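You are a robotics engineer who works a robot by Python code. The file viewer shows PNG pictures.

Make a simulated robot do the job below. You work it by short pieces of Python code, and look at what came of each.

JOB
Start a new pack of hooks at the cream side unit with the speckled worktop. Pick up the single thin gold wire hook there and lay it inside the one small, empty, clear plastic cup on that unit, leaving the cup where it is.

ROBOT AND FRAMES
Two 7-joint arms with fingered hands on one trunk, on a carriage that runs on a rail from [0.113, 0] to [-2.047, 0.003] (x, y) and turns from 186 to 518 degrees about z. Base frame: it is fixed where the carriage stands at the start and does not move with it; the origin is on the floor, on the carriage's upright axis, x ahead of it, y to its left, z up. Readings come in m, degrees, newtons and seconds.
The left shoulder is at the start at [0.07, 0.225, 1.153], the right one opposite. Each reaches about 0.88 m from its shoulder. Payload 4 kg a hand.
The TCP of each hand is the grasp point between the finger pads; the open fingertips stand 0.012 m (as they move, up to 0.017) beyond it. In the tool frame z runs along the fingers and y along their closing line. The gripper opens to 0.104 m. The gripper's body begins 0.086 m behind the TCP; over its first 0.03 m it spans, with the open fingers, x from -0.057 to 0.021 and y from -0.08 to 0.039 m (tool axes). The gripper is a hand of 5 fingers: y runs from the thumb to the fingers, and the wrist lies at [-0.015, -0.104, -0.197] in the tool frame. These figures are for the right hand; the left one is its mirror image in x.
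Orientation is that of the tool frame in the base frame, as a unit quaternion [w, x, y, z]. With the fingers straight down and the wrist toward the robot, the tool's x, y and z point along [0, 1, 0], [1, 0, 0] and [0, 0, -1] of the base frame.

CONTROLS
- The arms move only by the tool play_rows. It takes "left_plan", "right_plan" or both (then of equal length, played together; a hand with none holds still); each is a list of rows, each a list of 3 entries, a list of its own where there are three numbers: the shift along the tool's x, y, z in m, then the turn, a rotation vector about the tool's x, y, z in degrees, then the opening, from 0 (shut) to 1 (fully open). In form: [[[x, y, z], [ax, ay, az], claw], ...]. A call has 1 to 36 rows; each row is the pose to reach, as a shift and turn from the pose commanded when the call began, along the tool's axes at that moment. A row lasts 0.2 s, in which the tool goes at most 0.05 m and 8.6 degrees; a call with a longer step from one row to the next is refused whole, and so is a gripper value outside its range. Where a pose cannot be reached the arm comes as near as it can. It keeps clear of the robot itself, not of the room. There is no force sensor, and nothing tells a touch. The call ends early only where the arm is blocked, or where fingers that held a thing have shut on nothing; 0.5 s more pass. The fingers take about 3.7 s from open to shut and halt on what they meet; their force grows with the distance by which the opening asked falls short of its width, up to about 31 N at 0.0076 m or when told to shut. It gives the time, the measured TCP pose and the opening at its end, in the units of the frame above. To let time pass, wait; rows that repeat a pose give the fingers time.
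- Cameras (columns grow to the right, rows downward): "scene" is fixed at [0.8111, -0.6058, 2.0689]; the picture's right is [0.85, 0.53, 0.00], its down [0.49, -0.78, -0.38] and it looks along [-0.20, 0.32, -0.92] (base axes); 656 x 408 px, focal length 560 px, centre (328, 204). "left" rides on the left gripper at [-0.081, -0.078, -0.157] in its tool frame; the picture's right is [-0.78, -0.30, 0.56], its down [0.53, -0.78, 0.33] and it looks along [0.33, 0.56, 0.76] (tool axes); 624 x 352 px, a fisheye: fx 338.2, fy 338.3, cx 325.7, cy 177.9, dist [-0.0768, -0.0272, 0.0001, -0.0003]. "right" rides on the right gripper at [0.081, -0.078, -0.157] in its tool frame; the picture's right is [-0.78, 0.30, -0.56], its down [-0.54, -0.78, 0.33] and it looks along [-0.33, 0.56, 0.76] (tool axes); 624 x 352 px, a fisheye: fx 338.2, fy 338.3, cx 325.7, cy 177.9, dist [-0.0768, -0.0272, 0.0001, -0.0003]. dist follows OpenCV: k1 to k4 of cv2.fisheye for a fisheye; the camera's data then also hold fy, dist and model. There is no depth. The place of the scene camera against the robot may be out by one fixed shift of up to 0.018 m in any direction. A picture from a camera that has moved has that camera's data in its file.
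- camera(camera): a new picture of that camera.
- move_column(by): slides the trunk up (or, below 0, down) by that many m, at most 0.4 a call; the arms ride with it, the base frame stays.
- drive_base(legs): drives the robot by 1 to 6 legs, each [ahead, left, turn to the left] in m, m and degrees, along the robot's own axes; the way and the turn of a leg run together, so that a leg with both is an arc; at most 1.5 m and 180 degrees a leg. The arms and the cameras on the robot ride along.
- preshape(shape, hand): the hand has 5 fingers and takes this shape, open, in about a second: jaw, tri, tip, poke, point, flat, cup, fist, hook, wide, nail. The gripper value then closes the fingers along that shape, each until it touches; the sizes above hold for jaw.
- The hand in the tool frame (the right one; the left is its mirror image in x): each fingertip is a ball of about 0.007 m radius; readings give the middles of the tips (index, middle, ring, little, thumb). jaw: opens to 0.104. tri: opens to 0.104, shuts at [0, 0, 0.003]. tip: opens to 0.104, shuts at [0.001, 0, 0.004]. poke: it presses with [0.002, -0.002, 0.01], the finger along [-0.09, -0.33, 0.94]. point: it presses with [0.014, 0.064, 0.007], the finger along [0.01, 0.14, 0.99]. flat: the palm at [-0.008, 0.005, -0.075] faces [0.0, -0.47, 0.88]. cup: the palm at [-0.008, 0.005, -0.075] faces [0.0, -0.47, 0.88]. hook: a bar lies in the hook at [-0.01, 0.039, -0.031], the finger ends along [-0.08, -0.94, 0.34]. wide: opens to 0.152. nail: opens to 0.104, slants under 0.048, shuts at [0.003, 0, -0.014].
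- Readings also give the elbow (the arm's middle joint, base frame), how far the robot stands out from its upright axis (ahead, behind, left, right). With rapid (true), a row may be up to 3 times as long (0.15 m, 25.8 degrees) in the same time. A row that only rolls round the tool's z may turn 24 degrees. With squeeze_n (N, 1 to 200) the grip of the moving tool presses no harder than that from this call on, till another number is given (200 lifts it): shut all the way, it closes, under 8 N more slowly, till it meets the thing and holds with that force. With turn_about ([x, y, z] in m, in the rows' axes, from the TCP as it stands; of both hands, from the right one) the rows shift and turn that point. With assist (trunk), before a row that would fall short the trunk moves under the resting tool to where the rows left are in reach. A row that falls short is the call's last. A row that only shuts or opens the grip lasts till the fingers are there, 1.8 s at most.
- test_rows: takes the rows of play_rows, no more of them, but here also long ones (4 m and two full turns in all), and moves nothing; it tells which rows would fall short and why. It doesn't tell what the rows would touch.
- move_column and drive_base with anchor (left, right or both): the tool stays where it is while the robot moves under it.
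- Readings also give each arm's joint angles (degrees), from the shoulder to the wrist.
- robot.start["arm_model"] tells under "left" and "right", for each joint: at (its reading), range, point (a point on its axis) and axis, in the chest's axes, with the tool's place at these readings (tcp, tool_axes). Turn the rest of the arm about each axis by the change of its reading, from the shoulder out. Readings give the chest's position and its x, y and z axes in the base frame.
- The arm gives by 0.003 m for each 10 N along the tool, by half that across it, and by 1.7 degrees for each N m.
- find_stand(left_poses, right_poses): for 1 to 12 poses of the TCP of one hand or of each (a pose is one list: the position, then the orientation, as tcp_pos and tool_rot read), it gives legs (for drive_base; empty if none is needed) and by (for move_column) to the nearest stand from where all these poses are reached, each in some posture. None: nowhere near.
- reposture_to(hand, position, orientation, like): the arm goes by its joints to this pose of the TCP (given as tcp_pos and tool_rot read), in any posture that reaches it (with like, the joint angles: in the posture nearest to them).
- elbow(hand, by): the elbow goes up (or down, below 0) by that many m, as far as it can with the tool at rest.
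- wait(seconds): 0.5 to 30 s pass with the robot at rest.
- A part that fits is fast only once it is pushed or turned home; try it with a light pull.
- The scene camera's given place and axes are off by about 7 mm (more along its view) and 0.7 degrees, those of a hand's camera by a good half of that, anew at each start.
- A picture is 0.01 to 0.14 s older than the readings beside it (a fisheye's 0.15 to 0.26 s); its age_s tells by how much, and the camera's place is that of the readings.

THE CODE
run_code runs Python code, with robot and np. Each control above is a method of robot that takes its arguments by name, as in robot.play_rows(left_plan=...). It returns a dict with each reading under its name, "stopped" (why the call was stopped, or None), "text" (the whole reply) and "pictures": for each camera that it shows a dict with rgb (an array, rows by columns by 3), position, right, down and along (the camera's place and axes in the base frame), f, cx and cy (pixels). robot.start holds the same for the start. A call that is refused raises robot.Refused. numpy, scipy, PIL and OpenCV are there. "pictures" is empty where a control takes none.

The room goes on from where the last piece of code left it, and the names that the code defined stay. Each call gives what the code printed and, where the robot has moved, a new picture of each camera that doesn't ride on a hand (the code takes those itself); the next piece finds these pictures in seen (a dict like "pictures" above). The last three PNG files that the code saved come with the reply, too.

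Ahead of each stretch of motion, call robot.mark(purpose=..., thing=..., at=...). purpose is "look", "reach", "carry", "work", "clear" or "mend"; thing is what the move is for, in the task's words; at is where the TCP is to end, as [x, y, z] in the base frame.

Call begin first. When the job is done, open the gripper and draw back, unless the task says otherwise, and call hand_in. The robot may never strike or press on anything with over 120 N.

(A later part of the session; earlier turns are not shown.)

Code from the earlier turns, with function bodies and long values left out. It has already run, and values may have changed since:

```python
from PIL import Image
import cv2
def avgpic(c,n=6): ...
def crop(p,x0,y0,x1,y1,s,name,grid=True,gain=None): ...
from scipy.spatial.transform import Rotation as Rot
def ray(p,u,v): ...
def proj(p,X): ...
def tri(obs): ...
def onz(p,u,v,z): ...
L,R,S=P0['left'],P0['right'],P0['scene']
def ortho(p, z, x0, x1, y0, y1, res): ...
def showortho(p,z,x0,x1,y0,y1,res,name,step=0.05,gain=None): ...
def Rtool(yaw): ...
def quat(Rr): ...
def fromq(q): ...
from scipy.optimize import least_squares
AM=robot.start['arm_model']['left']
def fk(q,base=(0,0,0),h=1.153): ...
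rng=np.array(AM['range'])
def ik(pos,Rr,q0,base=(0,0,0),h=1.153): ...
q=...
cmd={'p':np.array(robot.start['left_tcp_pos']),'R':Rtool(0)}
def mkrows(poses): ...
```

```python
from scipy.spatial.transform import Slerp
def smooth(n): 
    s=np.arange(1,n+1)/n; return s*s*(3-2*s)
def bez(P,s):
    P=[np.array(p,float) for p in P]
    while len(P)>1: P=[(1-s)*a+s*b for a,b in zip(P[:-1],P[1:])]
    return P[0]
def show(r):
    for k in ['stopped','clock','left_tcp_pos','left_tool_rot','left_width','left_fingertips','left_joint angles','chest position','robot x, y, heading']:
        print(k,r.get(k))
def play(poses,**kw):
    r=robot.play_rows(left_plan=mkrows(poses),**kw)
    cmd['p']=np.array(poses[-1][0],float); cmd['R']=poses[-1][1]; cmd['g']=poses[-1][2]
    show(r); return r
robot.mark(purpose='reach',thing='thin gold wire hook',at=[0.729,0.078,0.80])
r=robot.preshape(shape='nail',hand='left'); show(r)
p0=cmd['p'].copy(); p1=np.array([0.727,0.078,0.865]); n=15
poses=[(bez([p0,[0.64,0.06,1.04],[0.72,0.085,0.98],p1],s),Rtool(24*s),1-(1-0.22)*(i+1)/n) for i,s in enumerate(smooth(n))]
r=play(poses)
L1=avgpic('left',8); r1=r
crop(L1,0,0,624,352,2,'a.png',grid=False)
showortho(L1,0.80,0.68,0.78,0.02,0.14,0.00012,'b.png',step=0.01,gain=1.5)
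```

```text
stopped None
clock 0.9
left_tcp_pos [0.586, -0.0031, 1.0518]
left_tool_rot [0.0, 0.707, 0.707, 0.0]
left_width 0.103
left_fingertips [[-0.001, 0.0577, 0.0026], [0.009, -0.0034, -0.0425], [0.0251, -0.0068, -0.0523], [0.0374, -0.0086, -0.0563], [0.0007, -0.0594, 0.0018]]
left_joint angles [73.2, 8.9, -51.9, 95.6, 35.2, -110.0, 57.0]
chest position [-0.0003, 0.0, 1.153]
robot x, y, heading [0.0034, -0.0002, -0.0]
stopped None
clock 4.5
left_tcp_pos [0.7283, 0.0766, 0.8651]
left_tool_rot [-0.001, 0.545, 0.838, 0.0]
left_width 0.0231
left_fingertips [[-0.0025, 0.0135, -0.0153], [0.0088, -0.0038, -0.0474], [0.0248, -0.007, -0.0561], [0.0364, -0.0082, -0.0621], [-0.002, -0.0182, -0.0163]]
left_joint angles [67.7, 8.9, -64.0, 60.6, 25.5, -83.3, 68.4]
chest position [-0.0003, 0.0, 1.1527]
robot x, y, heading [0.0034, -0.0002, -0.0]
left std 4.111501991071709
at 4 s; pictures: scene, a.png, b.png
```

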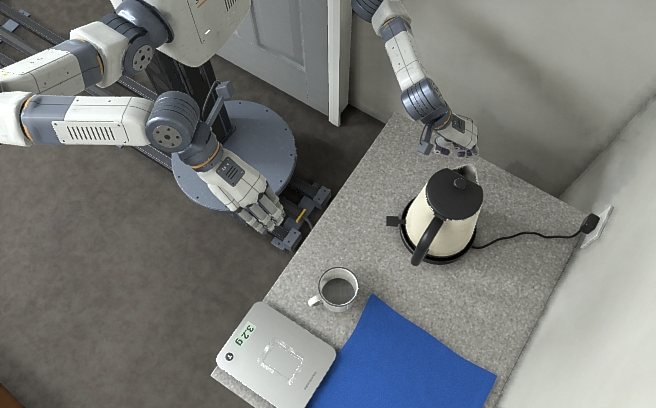

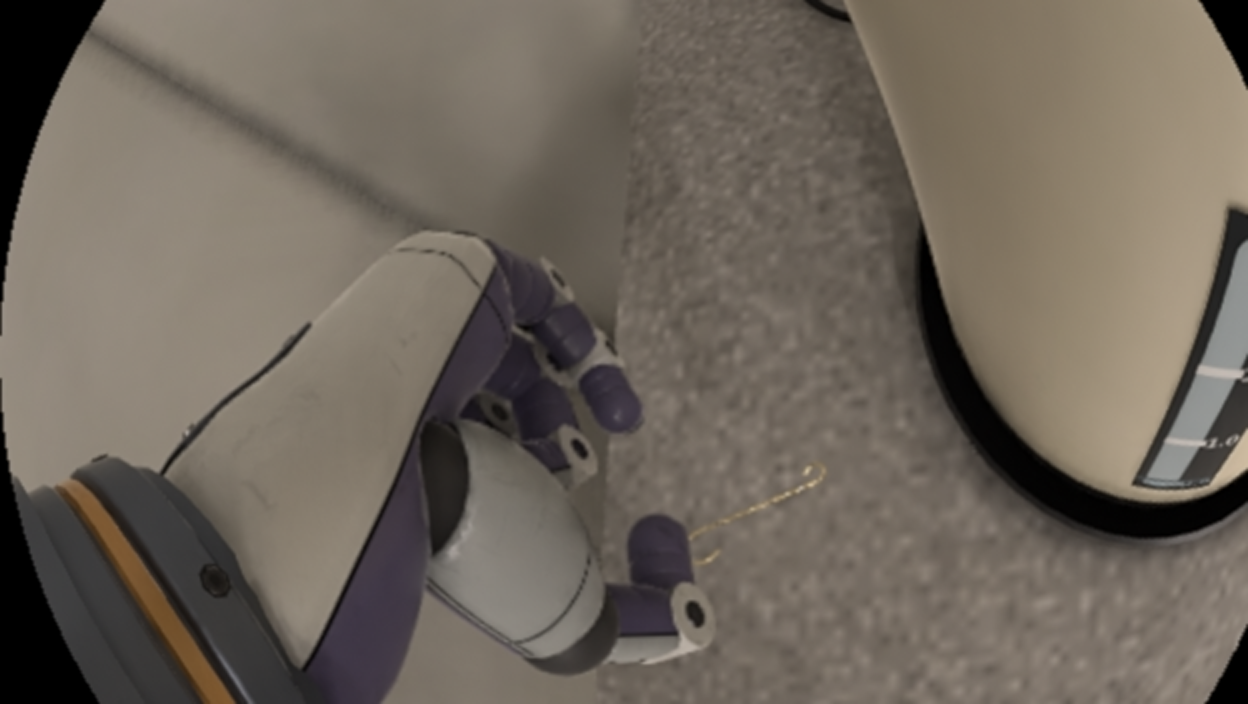

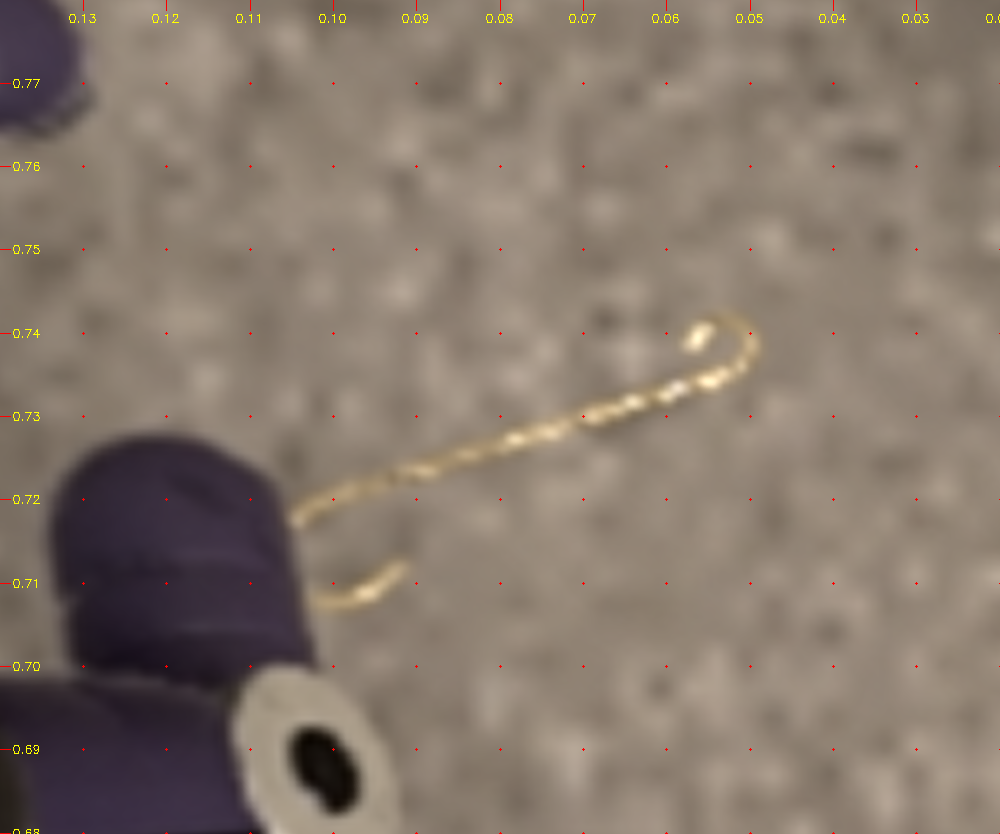

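```python
def gray(a,s1=1.5,s2=12):
    g=a.mean(2).astype(np.float32); g=cv2.GaussianBlur(g,(0,0),s1)-cv2.GaussianBlur(g,(0,0),s2); return g
def match(pa,pb,cx,cy,z=0.80,h=0.025,m=0.012,res=0.0005):
    A=gray(ortho(pa,z,cx-h-m,cx+h+m,cy-h-m,cy+h+m,res)); B=gray(ortho(pb,z,cx-h-m,cx+h+m,cy-h-m,cy+h+m,res))
    k=int(round(m/res)); c=cv2.matchTemplate(A,B[k:-k,k:-k],cv2.TM_CCOEFF_NORMED)
    i,j=np.unravel_index(c.argmax(),c.shape)
    di=dj=0
    if 0<i<c.shape[0]-1 and 0<j<c.shape[1]-1:
        di=(c[i-1,j]-c[i+1,j])/(2*(c[i-1,j]-2*c[i,j]+c[i+1,j])); dj=(c[i,j-1]-c[i,j+1])/(2*(c[i,j-1]-2*c[i,j]+c[i,j+1]))
    dx=-(i+di-k)*res; dy=-(j+dj-k)*res
    ua=proj(pa,[cx+dx,cy+dy,z])[0]; ub=proj(pb,[cx,cy,z])[0]
    return c.max(),dx,dy,ua,ub
M01=[]
for cx,cy in [(0.70,0.04),(0.69,0.0),(0.74,0.05),(0.77,0.08),(0.80,0.05),(0.76,0.10),(0.72,0.07),(0.86,0.05),(0.67,-0.03)]:
    c,dx,dy,ua,ub=match(L,L1,cx,cy,h=0.02); M01.append((c,ua,ub))
    print(cx,cy,round(c,2),round(dx,4),round(dy,4),tri([(L,*ua),(L1,*ub)]))
for cx,cy in [(0.70,0.04),(0.62,0.05),(0.6,-0.05),(0.6,-0.15),(0.6,-0.25),(0.7,-0.25),(0.76,-0.25)]:
    c,dx,dy,ua,ub=match(R,L,cx,cy,h=0.035)
    print('RL',cx,cy,round(c,2),round(dx,4),round(dy,4),tri([(R,*ua),(L,*ub)]))
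print({k:v for k,v in L1.items() if k!='rgb'})
def tips(r):
    return np.array(r['left_tcp_pos'])+fromq(r['left_tool_rot']).apply(np.array(r['left_fingertips'])[[0,4]])
print(tips(r1),proj(L1,tips(r1)))
crop(L1,270,160,430,340,6,'a.png')
```

```text
0.7 0.04 0.98 0.0015 0.0004 (array([0.6998, 0.0391, 0.8035]), [np.float64(0.0002), np.float64(0.0002)])
0.69 0.0 0.98 0.0014 0.0005 (array([ 0.6899, -0.0003,  0.8033]), [np.float64(0.0001), np.float64(0.0001)])
0.74 0.05 0.66 0.0018 0.0002 (array([0.7388, 0.0483, 0.8052]), [np.float64(0.0001), np.float64(0.0001)])
0.77 0.08 0.96 0.0015 0.0001 (array([0.7684, 0.078 , 0.8045]), [np.float64(0.0002), np.float64(0.0002)])
0.8 0.05 0.96 0.0015 0.0002 (array([0.7969, 0.0479, 0.8063]), [np.float64(0.0002), np.float64(0.0002)])
0.76 0.1 0.97 0.0015 0.0001 (array([0.7588, 0.0979, 0.8041]), [np.float64(0.0003), np.float64(0.0003)])
0.72 0.07 0.68 0.0015 0.0003 (array([0.7195, 0.0687, 0.8036]), [np.float64(0.0002), np.float64(0.0002)])
0.86 0.05 0.95 0.0015 0.0 (array([0.8496, 0.0453, 0.8136]), [np.float64(0.0002), np.float64(0.0002)])
0.67 -0.03 0.43 0.002 0.0003 (array([ 0.6704, -0.0301,  0.804 ]), [np.float64(0.0002), np.float64(0.0002)])
RL 0.7 0.04 0.85 -0.0012 -0.0025 (array([0.7035, 0.0424, 0.7923]), [np.float64(0.0002), np.float64(0.0002)])
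RL 0.62 0.05 0.98 -0.0007 -0.0022 (array([0.622 , 0.0521, 0.7933]), [np.float64(0.0001), np.float64(0.0001)])
RL 0.6 -0.05 0.99 -0.0004 -0.002 (array([ 0.6013, -0.0497,  0.795 ]), [np.float64(0.0002), np.float64(0.0002)])
RL 0.6 -0.15 0.99 -0.0002 -0.0018 (array([ 0.6012, -0.1508,  0.796 ]), [np.float64(0.0002), np.float64(0.0002)])
RL 0.6 -0.25 0.99 0.0001 -0.0018 (array([ 0.6011, -0.2516,  0.7966]), [np.float64(0.0003), np.float64(0.0003)])
RL 0.7 -0.25 0.98 0.0 -0.0016 (array([ 0.7017, -0.2514,  0.7969]), [np.float64(0.0002), np.float64(0.0002)])
RL 0.76 -0.25 0.97 -0.0001 -0.0014 (array([ 0.7619, -0.2513,  0.7971]), [np.float64(0.0001), np.float64(0.0001)])
{'position': array([ 0.6884, -0.0293,  1.0224]), 'right': array([ 0.0424, -0.8286, -0.5582]), 'down': array([-0.9278,  0.1746, -0.3296]), 'along': array([ 0.3705,  0.5319, -0.7614]), 'f': 338.2, 'cx': 325.7, 'cy': 177.9, 'fy': 338.3, 'dist': array([-0.0768, -0.0272,  0.0001, -0.0003]), 'model': 'fisheye', 'age_s': 0.188}
[[0.7417 0.0798 0.8804]
 [0.7125 0.0674 0.8814]] [[309.6765 207.6614]
 [324.9422 258.6272]]
at 4 s; pictures: a.png
```

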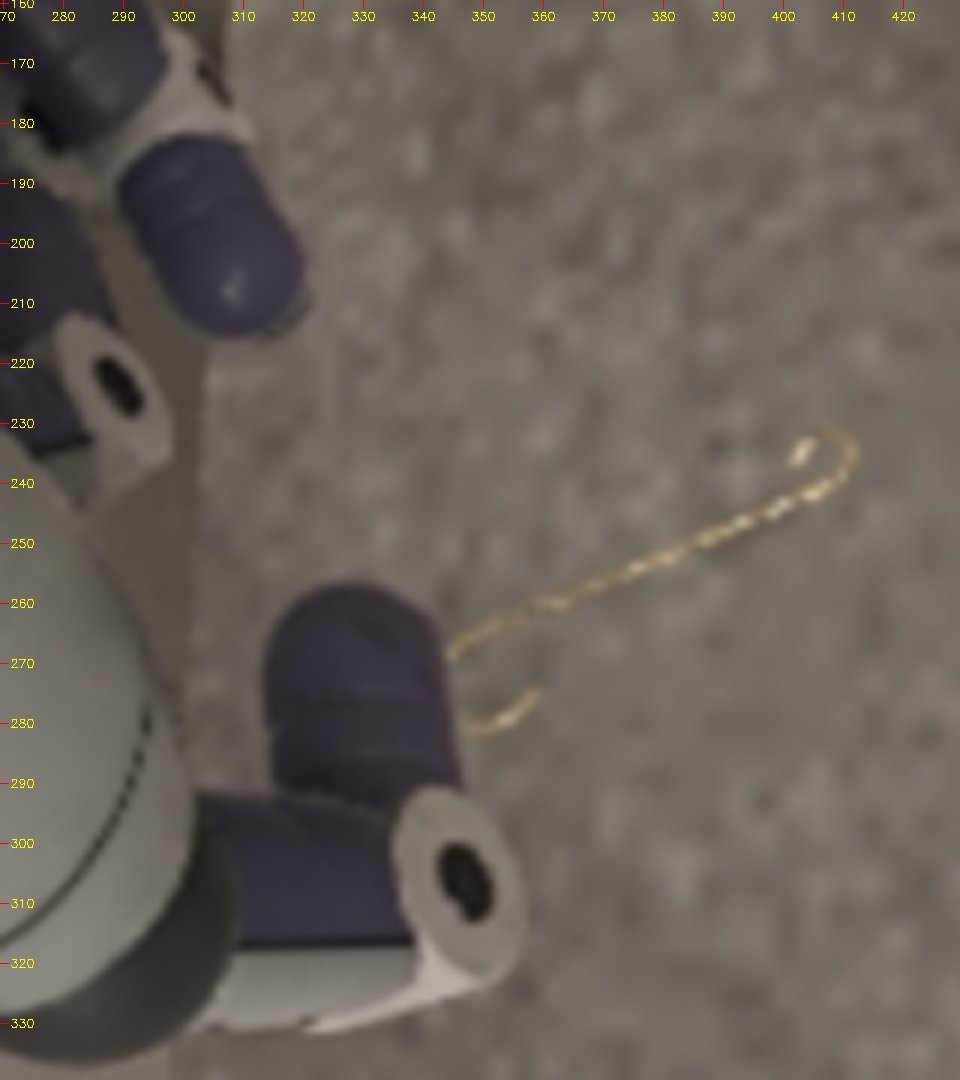

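```python
for i in range(3):
    r=robot.camera(camera='left'); print(r['text'][:900]); 
```

```text
taken
taken
taken
at 4 s; pictures: none, as the robot has not moved
```

```python
r=robot.test_rows(left_plan=[[[0,0,0],[0,0,0],0.22]]); print(r['text'],r.keys())
print(tips(robot.start),proj(L,tips(robot.start)))
crop(L,290,130,340,190,12,'a.png')
crop(L,340,295,400,352,12,'b.png')
crop(L1,280,170,360,300,8,'c.png',gain=2.5)
```

```text
every row is in reach
left fingertips at the last pose, as now bent (base frame): [[0.742, 0.081, 0.88], [0.72, 0.084, 0.913], [0.71, 0.098, 0.921], [0.705, 0.107, 0.927], [0.711, 0.069, 0.881]] dict_keys(['stopped', 'text', 'every row is in reach', 'left fingertips at the last pose, as now bent (base frame)', 'pictures'])
[[ 0.6439 -0.009   1.0488]
 [ 0.5267 -0.0024  1.05  ]] [[309.9561 159.9782]
 [361.6478 336.4196]]
at 4 s; pictures: scene, a.png, b.png, c.png
```

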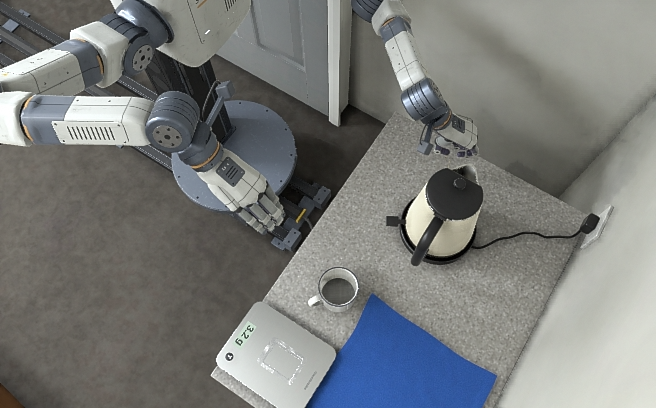

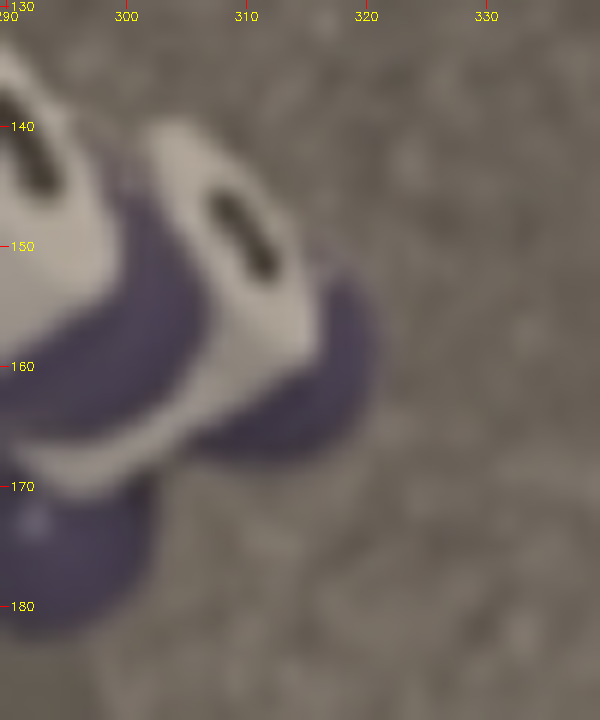

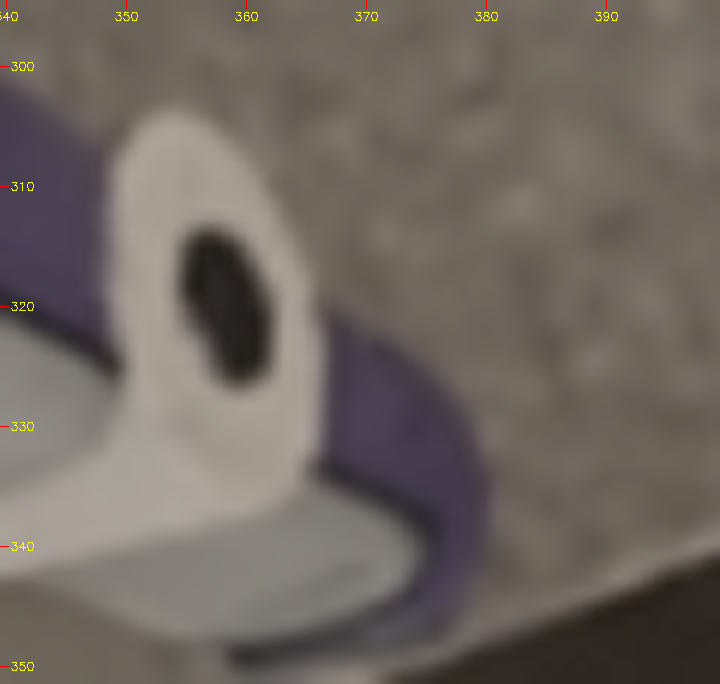

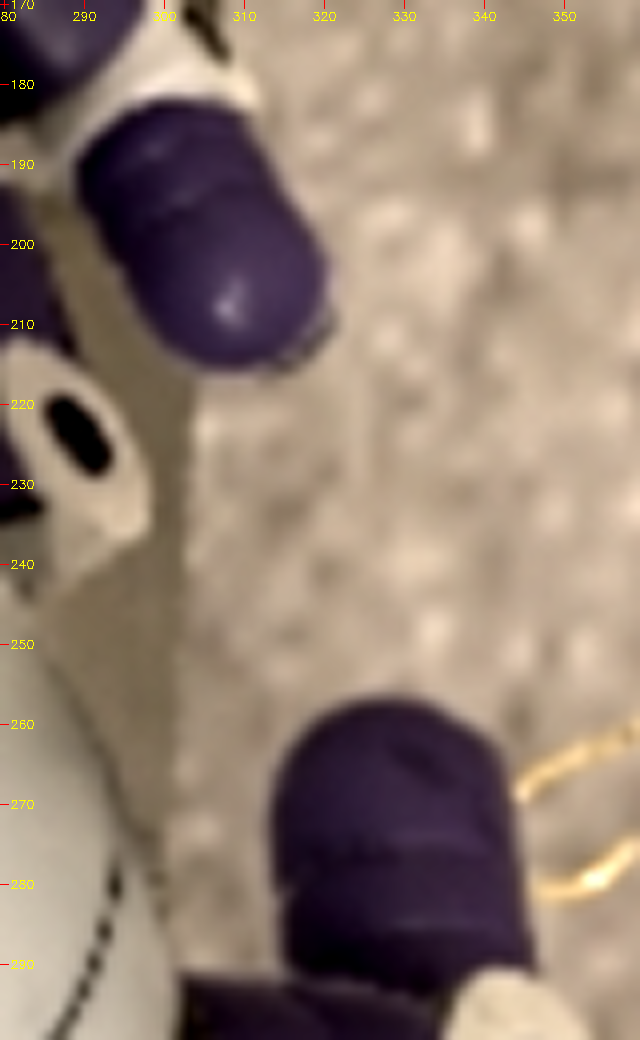

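```python
robot.mark(purpose='reach',thing='thin gold wire hook',at=[0.726,0.084,0.793])
p0=cmd['p'].copy(); p1=np.array([0.7252,0.0845,0.804]); n=6
poses=[(bez([p0,p1],s),Rtool(24+(17.3-24)*s),0.22+(0.135-0.22)*min(1,(i+1)/2)) for i,s in enumerate(smooth(n))]
r2=play(poses)
L2=avgpic('left',8)
print(tips(r2),proj(L2,tips(r2)))
crop(L2,260,170,400,310,7,'a.png')
showortho(L2,0.80,0.68,0.78,0.02,0.14,0.00012,'b.png',step=0.01,gain=1.5)
for cx,cy in [(0.70,0.02),(0.69,0.0),(0.74,0.025),(0.78,0.05),(0.80,0.05),(0.68,0.03),(0.82,0.08),(0.86,0.05),(0.67,-0.01)]:
    c,dx,dy,ua,ub=match(L1,L2,cx,cy,h=0.015)
    print(cx,cy,round(c,2),round(dx,4),round(dy,4),tri([(L1,*ua),(L2,*ub)]))
```

```text
stopped None
clock 6.2
left_tcp_pos [0.7249, 0.0849, 0.8048]
left_tool_rot [-0.002, 0.593, 0.805, 0.0]
left_width 0.0132
left_fingertips [[-0.0023, 0.0138, -0.0128], [0.009, -0.0042, -0.047], [0.0248, -0.007, -0.0561], [0.0366, -0.0081, -0.0625], [-0.0016, -0.0147, -0.0154]]
left_joint angles [62.5, 10.6, -65.0, 59.3, 24.5, -73.6, 64.0]
chest position [-0.0003, 0.0, 1.1527]
robot x, y, heading [0.0034, -0.0002, -0.0]
left std 1.8018106720998137
[[0.7388 0.0868 0.8176]
 [0.7114 0.079  0.8202]] [[309.3578 211.6003]
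 [320.4788 256.6034]]
0.7 0.02 1.0 -0.0001 0.0 (array([0.6998, 0.0198, 0.8011]), [np.float64(0.0), np.float64(0.0)])
0.69 0.0 1.0 -0.0001 0.0 (array([ 0.6899, -0.0001,  0.801 ]), [np.float64(0.0), np.float64(0.0)])
0.74 0.025 0.98 -0.0 0.0 (array([0.7398, 0.0249, 0.8004]), [np.float64(0.0), np.float64(0.0)])
0.78 0.05 0.99 -0.0001 0.0 (array([0.7796, 0.0498, 0.8006]), [np.float64(0.0), np.float64(0.0)])
0.8 0.05 0.99 -0.0001 0.0 (array([0.7995, 0.0498, 0.8006]), [np.float64(0.0), np.float64(0.0)])
0.68 0.03 0.99 -0.0001 0.0001 (array([0.68  , 0.0297, 0.801 ]), [np.float64(0.0), np.float64(0.0)])
0.82 0.08 0.99 -0.0002 0.0001 (array([0.8193, 0.0796, 0.8008]), [np.float64(0.0001), np.float64(0.0001)])
0.86 0.05 0.99 -0.0002 0.0001 (array([0.8592, 0.0498, 0.8007]), [np.float64(0.0001), np.float64(0.0001)])
0.67 -0.01 0.93 0.0003 -0.0001 (array([ 0.6699, -0.0098,  0.7953]), [np.float64(0.0), np.float64(0.0)])
at 6 s; pictures: scene, a.png, b.png
```

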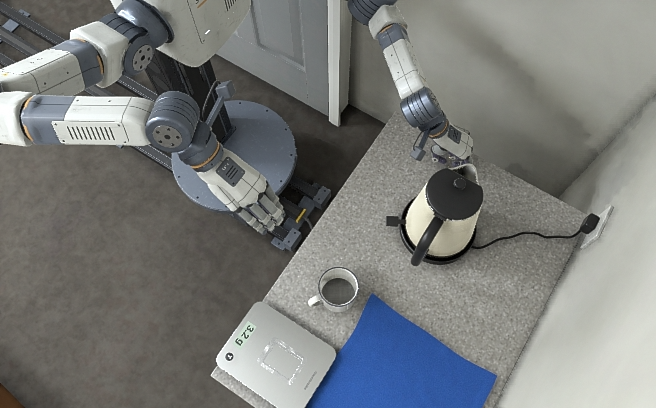

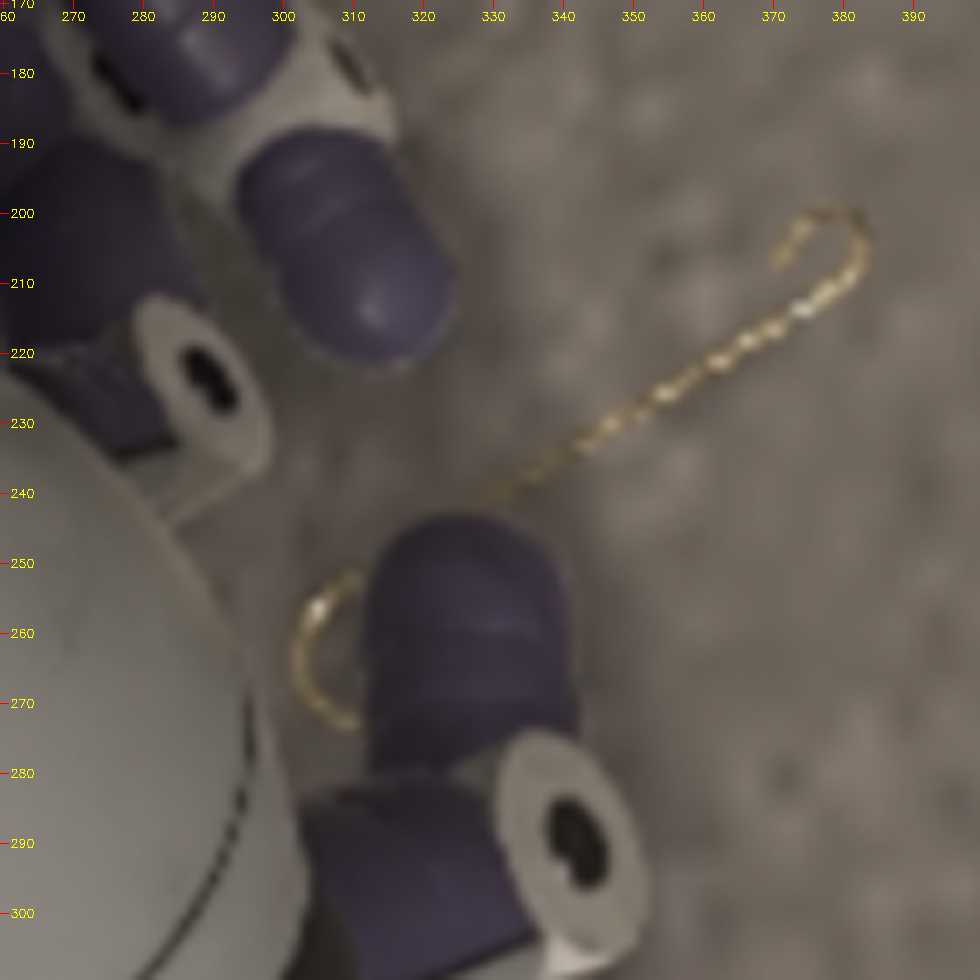

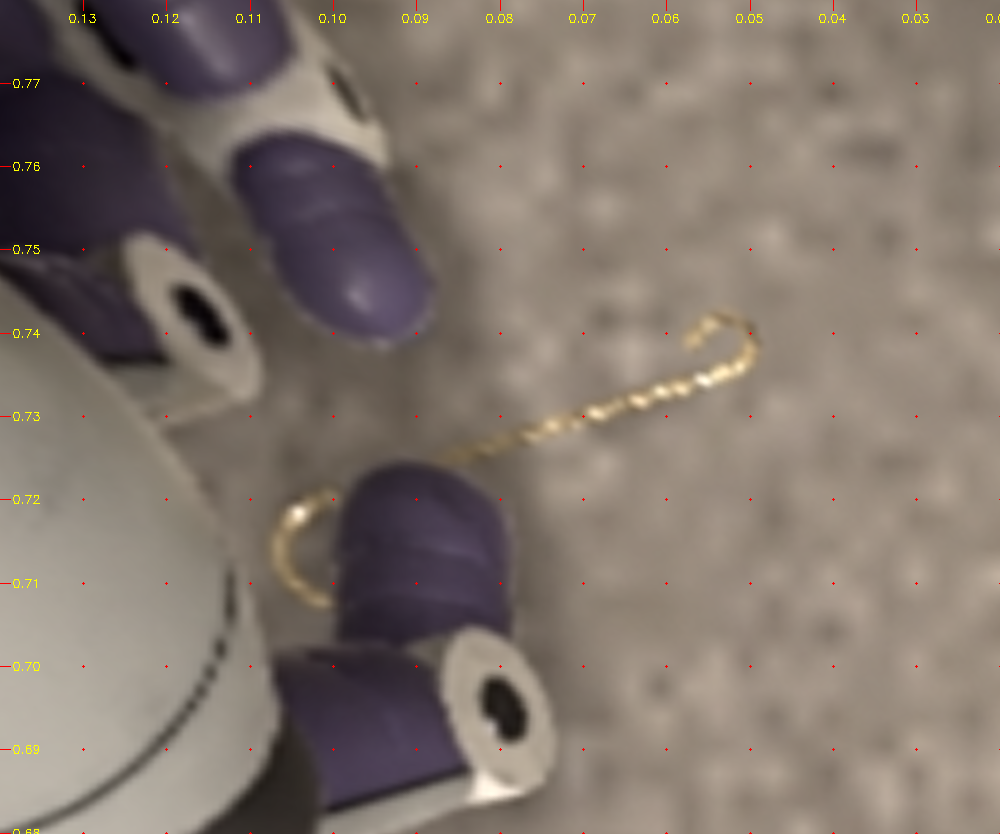

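```python
print(onz(L2,312,209.5,0.8195),onz(L2,326,257.5,0.8195))
p0=cmd['p'].copy(); p1=np.array([0.7258,0.0845,0.791]); n=4
poses=[(bez([p0,p1],s),Rtool(17.3),0.135) for s in [0.35,0.68,0.9,1.0]]
r3=play(poses)
L3=avgpic('left',8)
print(tips(r3),proj(L3,tips(r3)))
crop(L3,260,170,400,310,7,'a.png')
for cx,cy in [(0.70,0.02),(0.69,0.0),(0.74,0.025),(0.78,0.05),(0.80,0.05),(0.68,0.03)]:
    c,dx,dy,ua,ub=match(L1,L3,cx,cy,h=0.015)
    print(cx,cy,round(c,2),round(dx,4),round(dy,4),tri([(L1,*ua),(L3,*ub)]))
def shift(pa,pb,x0,y0,x1,y1,m=8):
    A=pa['rgb'][y0:y1,x0:x1].astype(np.float32); B=pb['rgb'][y0-m:y1+m,x0-m:x1+m].astype(np.float32)
    A=cv2.resize(A,None,fx=5,fy=5,interpolation=cv2.INTER_CUBIC);B=cv2.resize(B,None,fx=5,fy=5,interpolation=cv2.INTER_CUBIC)
    c=cv2.matchTemplate(B,A,cv2.TM_CCOEFF_NORMED); i,j=np.unravel_index(c.argmax(),c.shape); return j/5-m,i/5-m,c.max()
print('index',shift(L2,L3,296,192,327,225),'thumb',shift(L2,L3,311,240,345,280))
```

```text
[0.7387 0.0835 0.8195] [0.7106 0.0761 0.8195]
stopped None
clock 7.3
left_tcp_pos [0.7257, 0.0846, 0.7936]
left_tool_rot [-0.001, 0.591, 0.806, 0.001]
left_width 0.0139
left_fingertips [[-0.0025, 0.0138, -0.0141], [0.009, -0.0042, -0.047], [0.0248, -0.007, -0.0561], [0.0366, -0.0081, -0.0625], [-0.0016, -0.0147, -0.0154]]
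left_joint angles [61.7, 10.1, -65.2, 57.9, 23.7, -72.1, 64.2]
chest position [-0.0015, 0.0001, 1.1525]
robot x, y, heading [0.0034, -0.0002, -0.0]
left std 5.632138082742063
[[0.7396 0.0863 0.8077]
 [0.7122 0.0786 0.809 ]] [[308.5627 210.5148]
 [320.9183 255.9929]]
0.7 0.02 1.0 -0.0001 0.0004 (array([0.6999, 0.0201, 0.8005]), [np.float64(0.0002), np.float64(0.0002)])
0.69 0.0 1.0 -0.0001 0.0005 (array([0.6899, 0.    , 0.8017]), [np.float64(0.0002), np.float64(0.0002)])
0.74 0.025 0.97 -0.0003 0.0004 (array([0.7395, 0.0249, 0.8012]), [np.float64(0.0002), np.float64(0.0002)])
0.78 0.05 0.99 -0.0005 0.0003 (array([0.779 , 0.0496, 0.8014]), [np.float64(0.0002), np.float64(0.0002)])
0.8 0.05 0.99 -0.0006 0.0003 (array([0.7986, 0.0495, 0.8016]), [np.float64(0.0002), np.float64(0.0002)])
0.68 0.03 0.93 -0.0 0.0005 (array([0.68  , 0.0309, 0.7978]), [np.float64(0.0002), np.float64(0.0002)])
index (np.float64(-0.40000000000000036), np.float64(-0.20000000000000018), np.float32(0.90505654)) thumb (np.float64(-0.40000000000000036), np.float64(0.1999999999999993), np.float32(0.9458223))
at 7 s; pictures: scene, a.png
```

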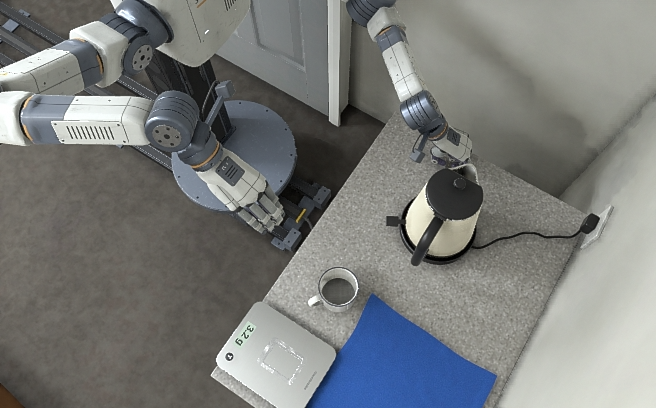

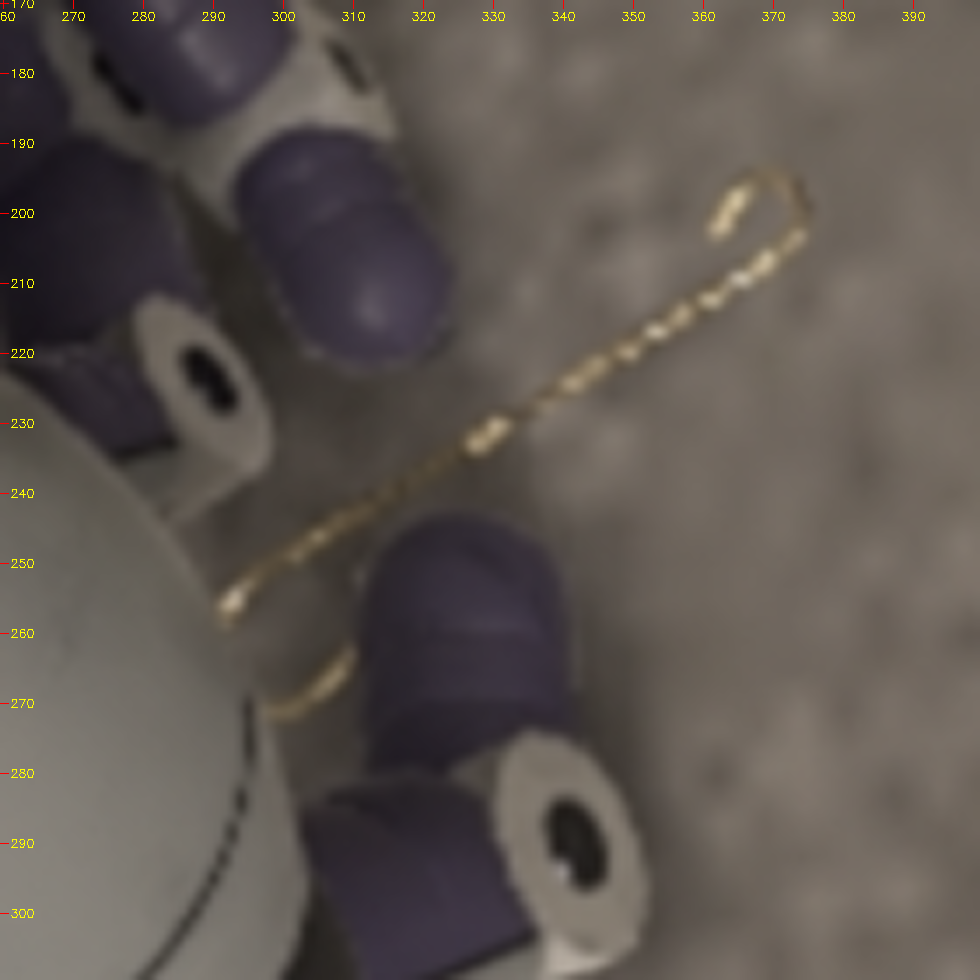

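```python
r4=play([(cmd['p'],cmd['R'],0.0)],squeeze_n=5)
print(r4['text'][:300])
L4=avgpic('left',6)
crop(L4,260,170,400,310,7,'a.png')
```

```text
stopped None
clock 8.9
left_tcp_pos [0.7252, 0.0834, 0.7907]
left_tool_rot [-0.001, 0.591, 0.806, 0.001]
left_width 0.0018
left_fingertips [[-0.0043, 0.0041, -0.0154], [0.0087, -0.0045, -0.0517], [0.0244, -0.0072, -0.0602], [0.0364, -0.0077, -0.0647], [-0.0039, -0.0096, -0.0166]]
left_joint angles [61.6, 10.2, -65.2, 58.0, 23.7, -72.0, 64.2]
chest position [-0.001, 0.0, 1.1524]
robot x, y, heading [0.0034, -0.0002, -0.0]
clock: 8.9
left_tcp_pos: [0.7252, 0.0834, 0.7907]
left_tool_rot: [-0.001, 0.591, 0.806, 0.001]
left_width: 0.0018
left_shape: nail
left_fingertips: [[-0.0043, 0.0041, -0.0154], [0.0087, -0.0045, -0.0517], [0.0244, -0.0072, -0.0602], [0.0364, -0.0077, -0.0647], [-0.0039, -0.0096, -0.0166]]
left_joint
left std 3.6365267103584644
at 9 s; pictures: scene, a.png
```

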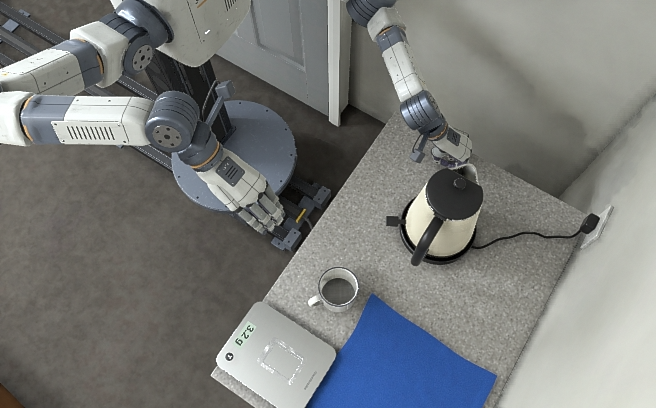

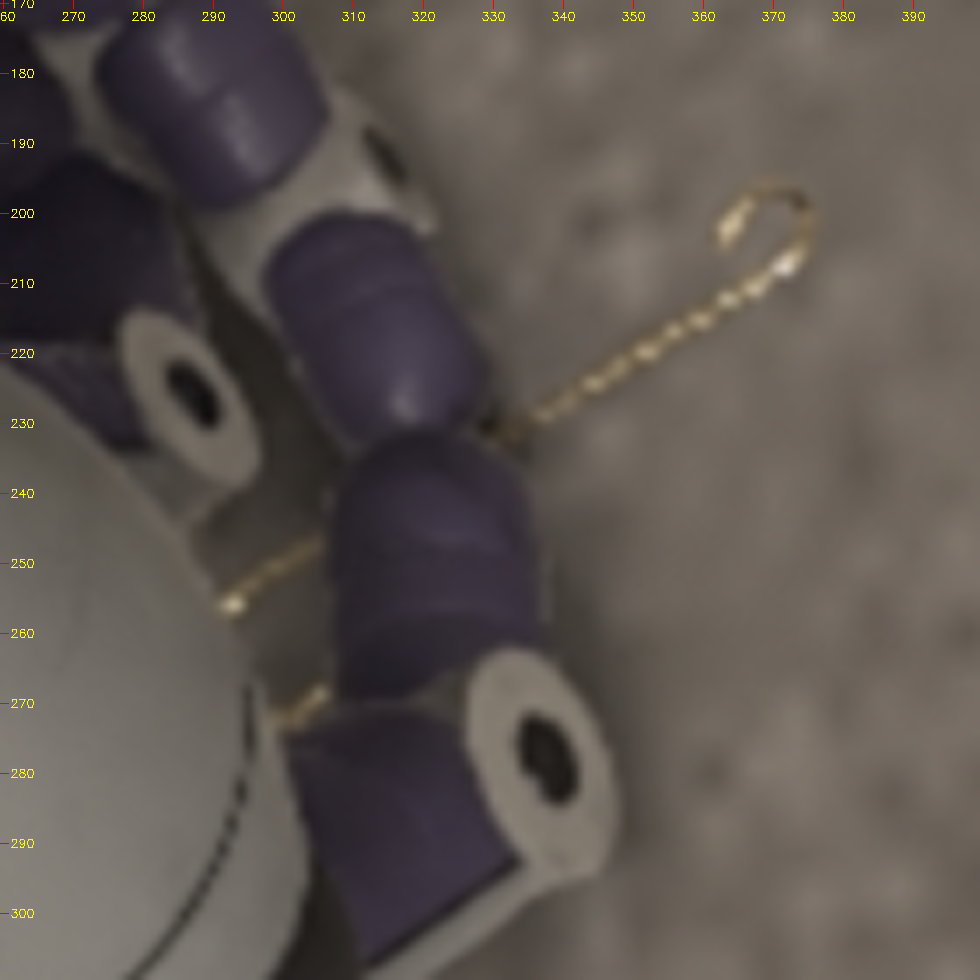

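```python
robot.mark(purpose='carry',thing='thin gold wire hook',at=[0.648,-0.541,0.825])
p0=cmd['p'].copy()
r5=play([(p0+[0,0,0.008*i],cmd['R'],0.0) for i in range(1,5)])
L5=avgpic('left',6)
crop(L5,260,170,420,310,7,'a.png')
```

```text
stopped stopped in row 2 (left hand): the held thing left the tool; the commanded pose is now the measured one
clock 9.8
left_tcp_pos [0.7242, 0.0851, 0.7993]
left_tool_rot [-0.002, 0.593, 0.805, -0.001]
left_width 0.0002
left_fingertips [[-0.0043, 0.004, -0.0149], [0.0087, -0.0039, -0.0564], [0.025, -0.0046, -0.0631], [0.0371, -0.0077, -0.0692], [-0.0029, -0.0082, -0.0163]]
left_joint angles [62.6, 10.8, -66.1, 59.2, 24.9, -73.0, 64.6]
chest position [-0.0006, 0.0001, 1.153]
robot x, y, heading [0.0034, -0.0002, -0.0]
left std 4.414264633272971
at 10 s; pictures: scene, a.png
```

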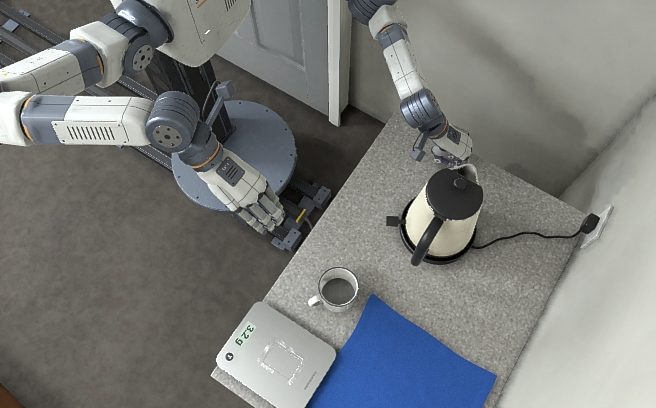

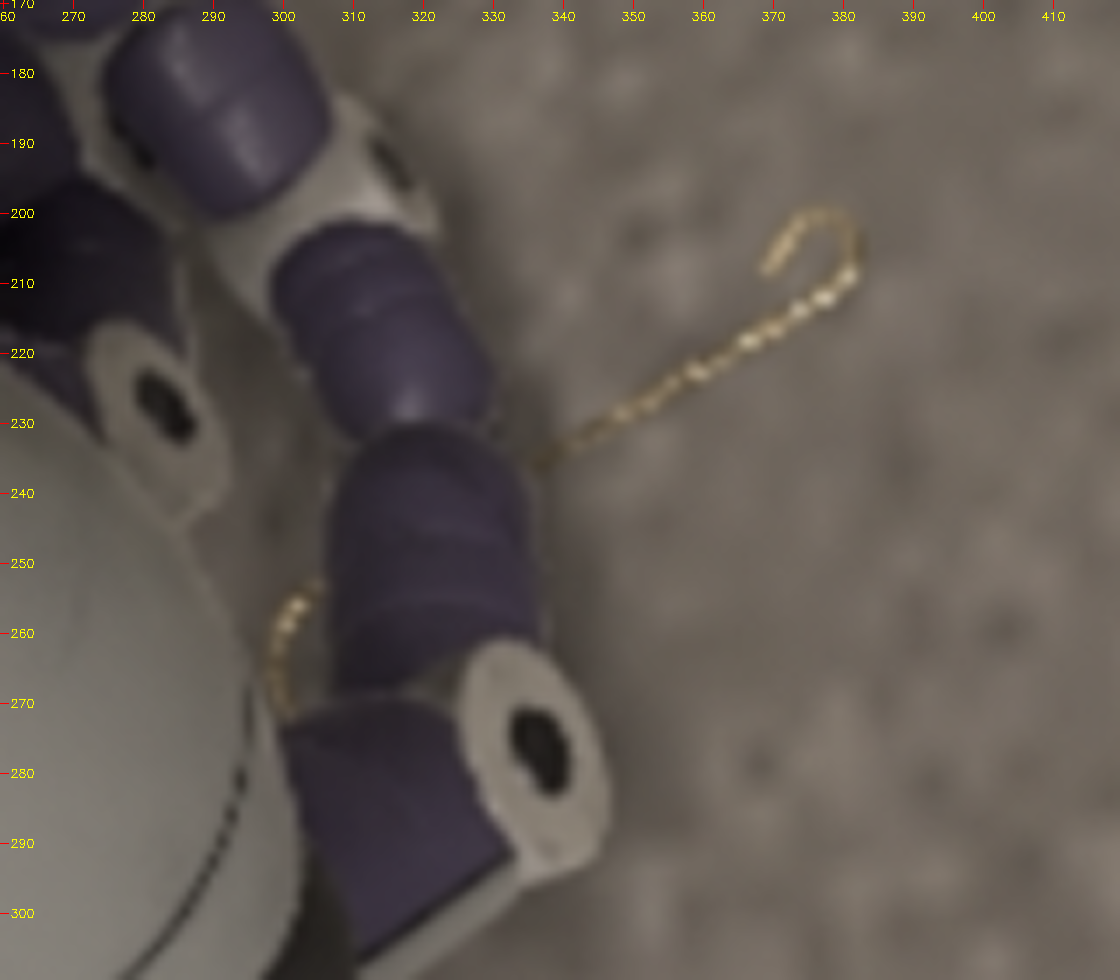

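```python
cmd['p']=np.array(r5['left_tcp_pos']); cmd['R']=fromq(r5['left_tool_rot'])
ZT=0.8005
def campose(pref,p,pts=None,z=ZT,h=0.012):
    # refine camera pose of p against worktop texture seen in pref
    if pts is None: pts=[(0.70,0.02),(0.69,0.0),(0.74,0.025),(0.78,0.05),(0.80,0.05),(0.68,0.03),(0.82,0.08),(0.86,0.05),(0.71,0.045),(0.765,0.06),(0.67,0.05),(0.85,0.1),(0.9,0.08),(0.77,0.03)]
    X=[];U=[]
    for cx,cy in pts:
        c,dx,dy,ua,ub=match(pref,p,cx,cy,z=z,h=h,m=0.006)
        if c>0.95: X.append([cx+dx,cy+dy,z]);U.append(ub)
    X=np.array(X);U=np.array(U)
    def mk(v):
        q=dict(p); Rr=Rot.from_rotvec(v[3:]); q['position']=p['position']+v[:3]
        for k in ['right','down','along']: q[k]=Rr.apply(p[k])
        return q
    s=least_squares(lambda v:(proj(mk(v),X)-U).ravel(),np.zeros(6),x_scale=[.001]*3+[.005]*3)
    return mk(s.x),s.x,len(X),np.abs(s.fun).mean()
Mc=np.array([L2['right'],L2['down'],L2['along']]); tcp_c=Mc@(np.array(r2['left_tcp_pos'])-L2['position'])
def tcp_of(p): return p['position']+np.array([p['right'],p['down'],p['along']]).T@tcp_c
for n,p,r in [('L3',L3,r3),('L4',L4,r4),('L5',L5,r5)]:
    q,v,k,e=campose(L2,p); print(n,v,k,e,tcp_of(q),tcp_of(p),r['left_tcp_pos'])
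    showortho(q,0.801,0.70,0.76,0.04,0.12,0.00008,n+'.png',step=0.01,gain=2)
```

```text
L3 [ 0.001   0.      0.0016 -0.001   0.0095  0.0025] 14 0.34642628772074396 [0.7246 0.0845 0.7952] [0.7254 0.0844 0.7941] [0.7257, 0.0846, 0.7936]
L4 [ 0.0004 -0.0019  0.0025  0.0051  0.0127  0.0017] 14 0.41054224739173506 [0.7245 0.0847 0.7945] [0.7263 0.0857 0.7921] [0.7252, 0.0834, 0.7907]
L5 [-0.0001 -0.0004 -0.0013  0.0036 -0.0012 -0.0013] 14 0.05413684942745484 [0.7243 0.0853 0.7999] [0.724  0.0852 0.8007] [0.7242, 0.0851, 0.7993]
at 10 s; pictures: L3.png, L4.png, L5.png
```

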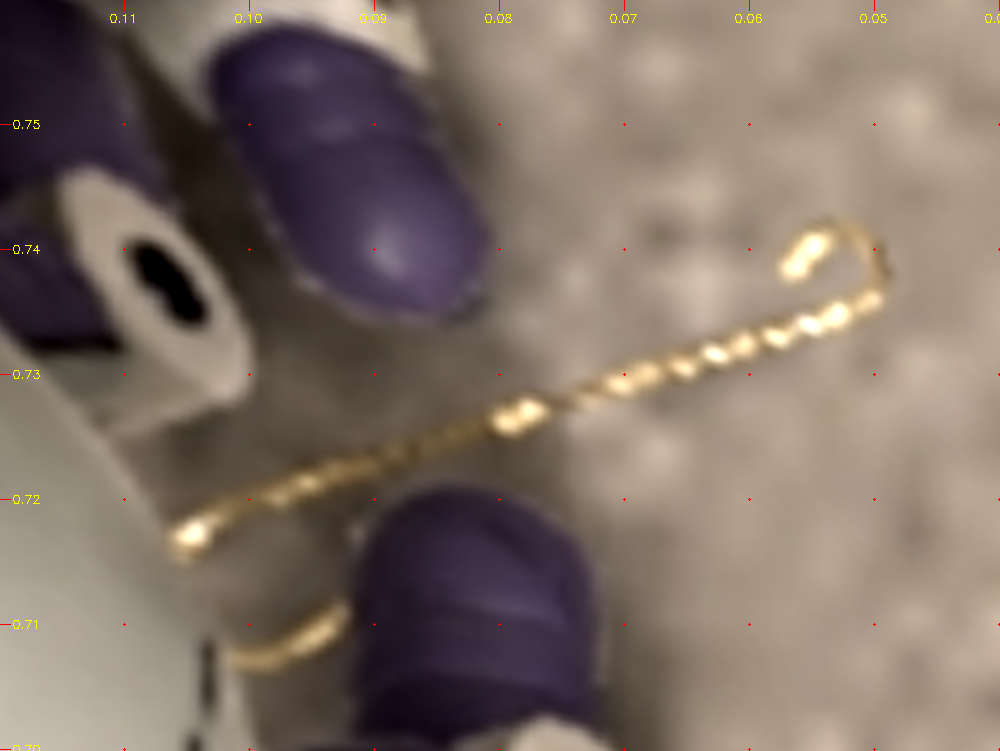

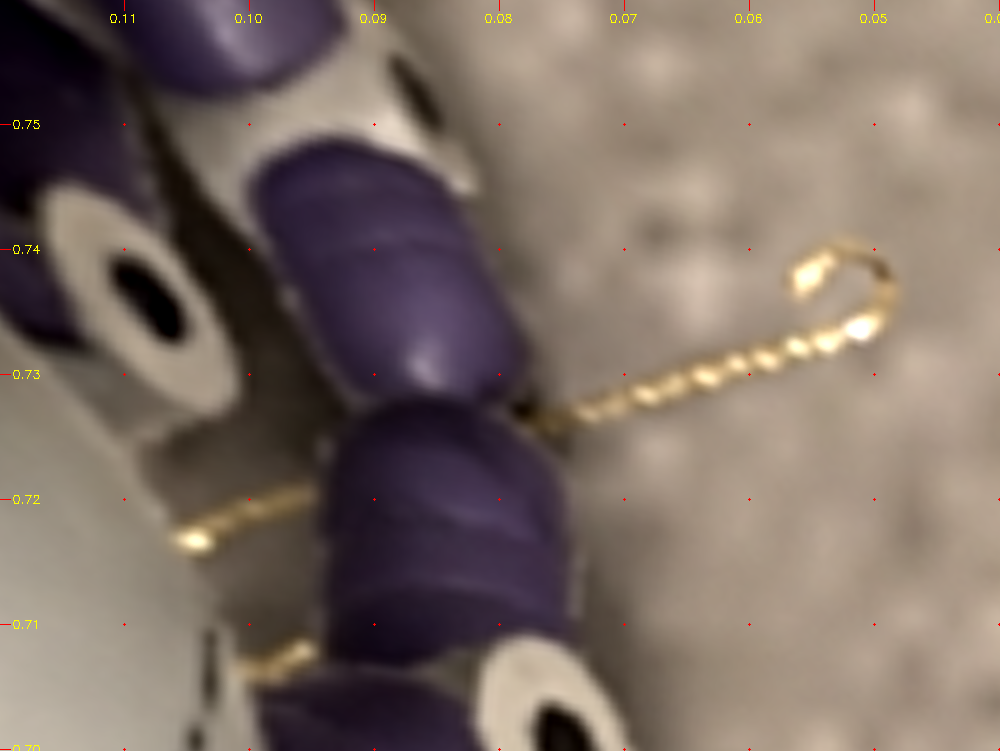

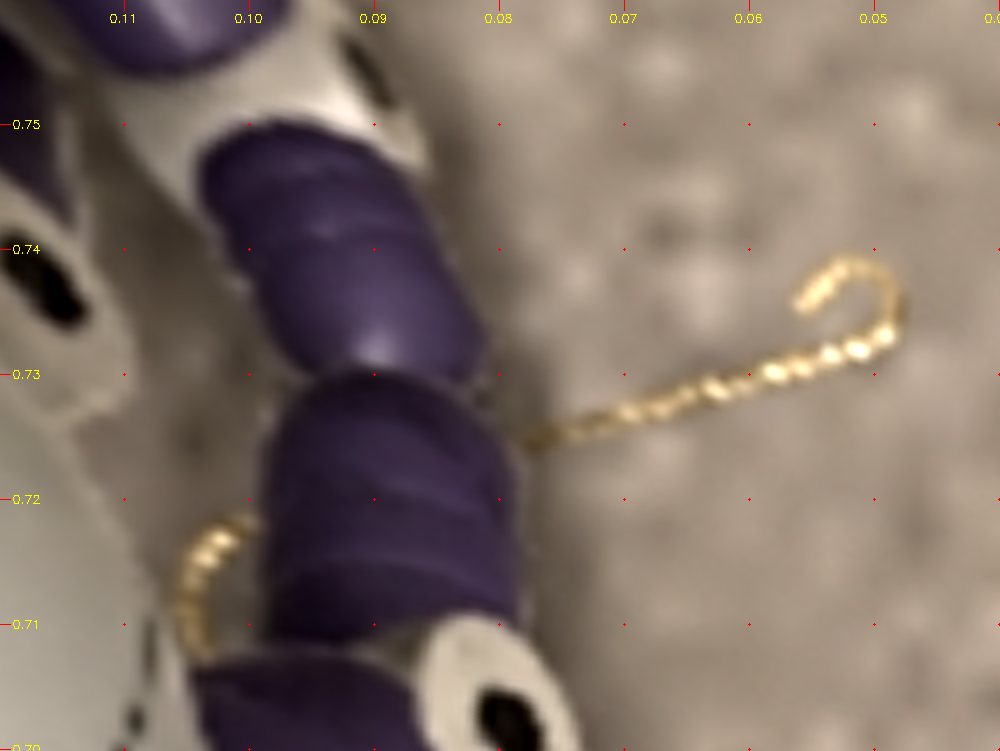

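```python
GP=[(x,y) for x in np.arange(0.62,0.92,0.025) for y in np.arange(-0.04,0.125,0.025) if np.hypot(x-0.80,y+0.085)>0.125 and not (0.68<x<0.76 and y>0.035)]
def campose(pref,p,pts=GP,z=ZT,h=0.012,m=0.006):
    X=[];U=[]
    for cx,cy in pts:
        c,dx,dy,ua,ub=match(pref,p,cx,cy,z=z,h=h,m=m)
        if c>0.96 and min(ua[0],ub[0])>350 and max(ua[1],ub[1])<335 and min(ua[1],ub[1])>15: X.append([cx+dx,cy+dy,z]);U.append(ub)
    X=np.array(X);U=np.array(U)
    def mk(v):
        q=dict(p); Rr=Rot.from_rotvec(v[3:]); q['position']=p['position']+v[:3]
        for k in ['right','down','along']: q[k]=Rr.apply(p[k])
        return q
    s=least_squares(lambda v:(proj(mk(v),X)-U).ravel(),np.zeros(6),x_scale=[.001]*3+[.005]*3,loss='cauchy',f_scale=0.15)
    return mk(s.x),s.x,len(X),np.median(np.abs(s.fun))
Rc=Mc@fromq(r2['left_tool_rot']).as_matrix()
def rot_of(p): return Rot.from_matrix(np.array([p['right'],p['down'],p['along']]).T@Rc)
Q={}
for n,p,r in [('L1',L1,r1),('L2',L2,r2),('L3',L3,r3),('L4',L4,r4),('L5',L5,r5)]:
    q,v,k,e=campose(L2,p); Q[n]=q
    print(n,k,round(e,3),'vis',tcp_of(q),(Rtool(17.3).inv()*rot_of(q)).as_rotvec(degrees=True).round(2),'cam',tcp_of(p),'read',r['left_tcp_pos'],'fk',fk(r['left_joint angles'])[0])
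```

```text
L1 10 0.016 vis [0.7266 0.0776 0.8656] [-0.06  0.2  -6.48] cam [0.7265 0.0778 0.8657] read [0.7283, 0.0766, 0.8651] fk [0.7264 0.0769 0.8645]
L2 12 0.009 vis [0.7249 0.0849 0.8048] [0.14 0.18 0.06] cam [0.7249 0.0849 0.8048] read [0.7249, 0.0849, 0.8048] fk [0.725  0.0839 0.8039]
L3 8 0.031 vis [0.7255 0.085  0.7934] [-0.06 -0.11  0.05] cam [0.7254 0.0844 0.7941] read [0.7257, 0.0846, 0.7936] fk [0.7256 0.084  0.792 ]
L4 7 0.02 vis [0.7254 0.0852 0.7924] [-0.02  0.04  0.06] cam [0.7263 0.0857 0.7921] read [0.7252, 0.0834, 0.7907] fk [0.7254 0.0844 0.7912]
L5 11 0.03 vis [0.7242 0.0852 0.8   ] [0.04 0.25 0.06] cam [0.724  0.0852 0.8007] read [0.7242, 0.0851, 0.7993] fk [0.7244 0.0842 0.7999]
at 10 s; pictures: none, as the robot has not moved
```

```python
crop(L1,295,195,330,225,24,'a.png',gain=4)
crop(L3,295,200,350,265,15,'b.png',gain=5)
crop(L4,295,200,350,265,15,'c.png',gain=5)
```

```text
at 10 s; pictures: a.png, b.png, c.png
```

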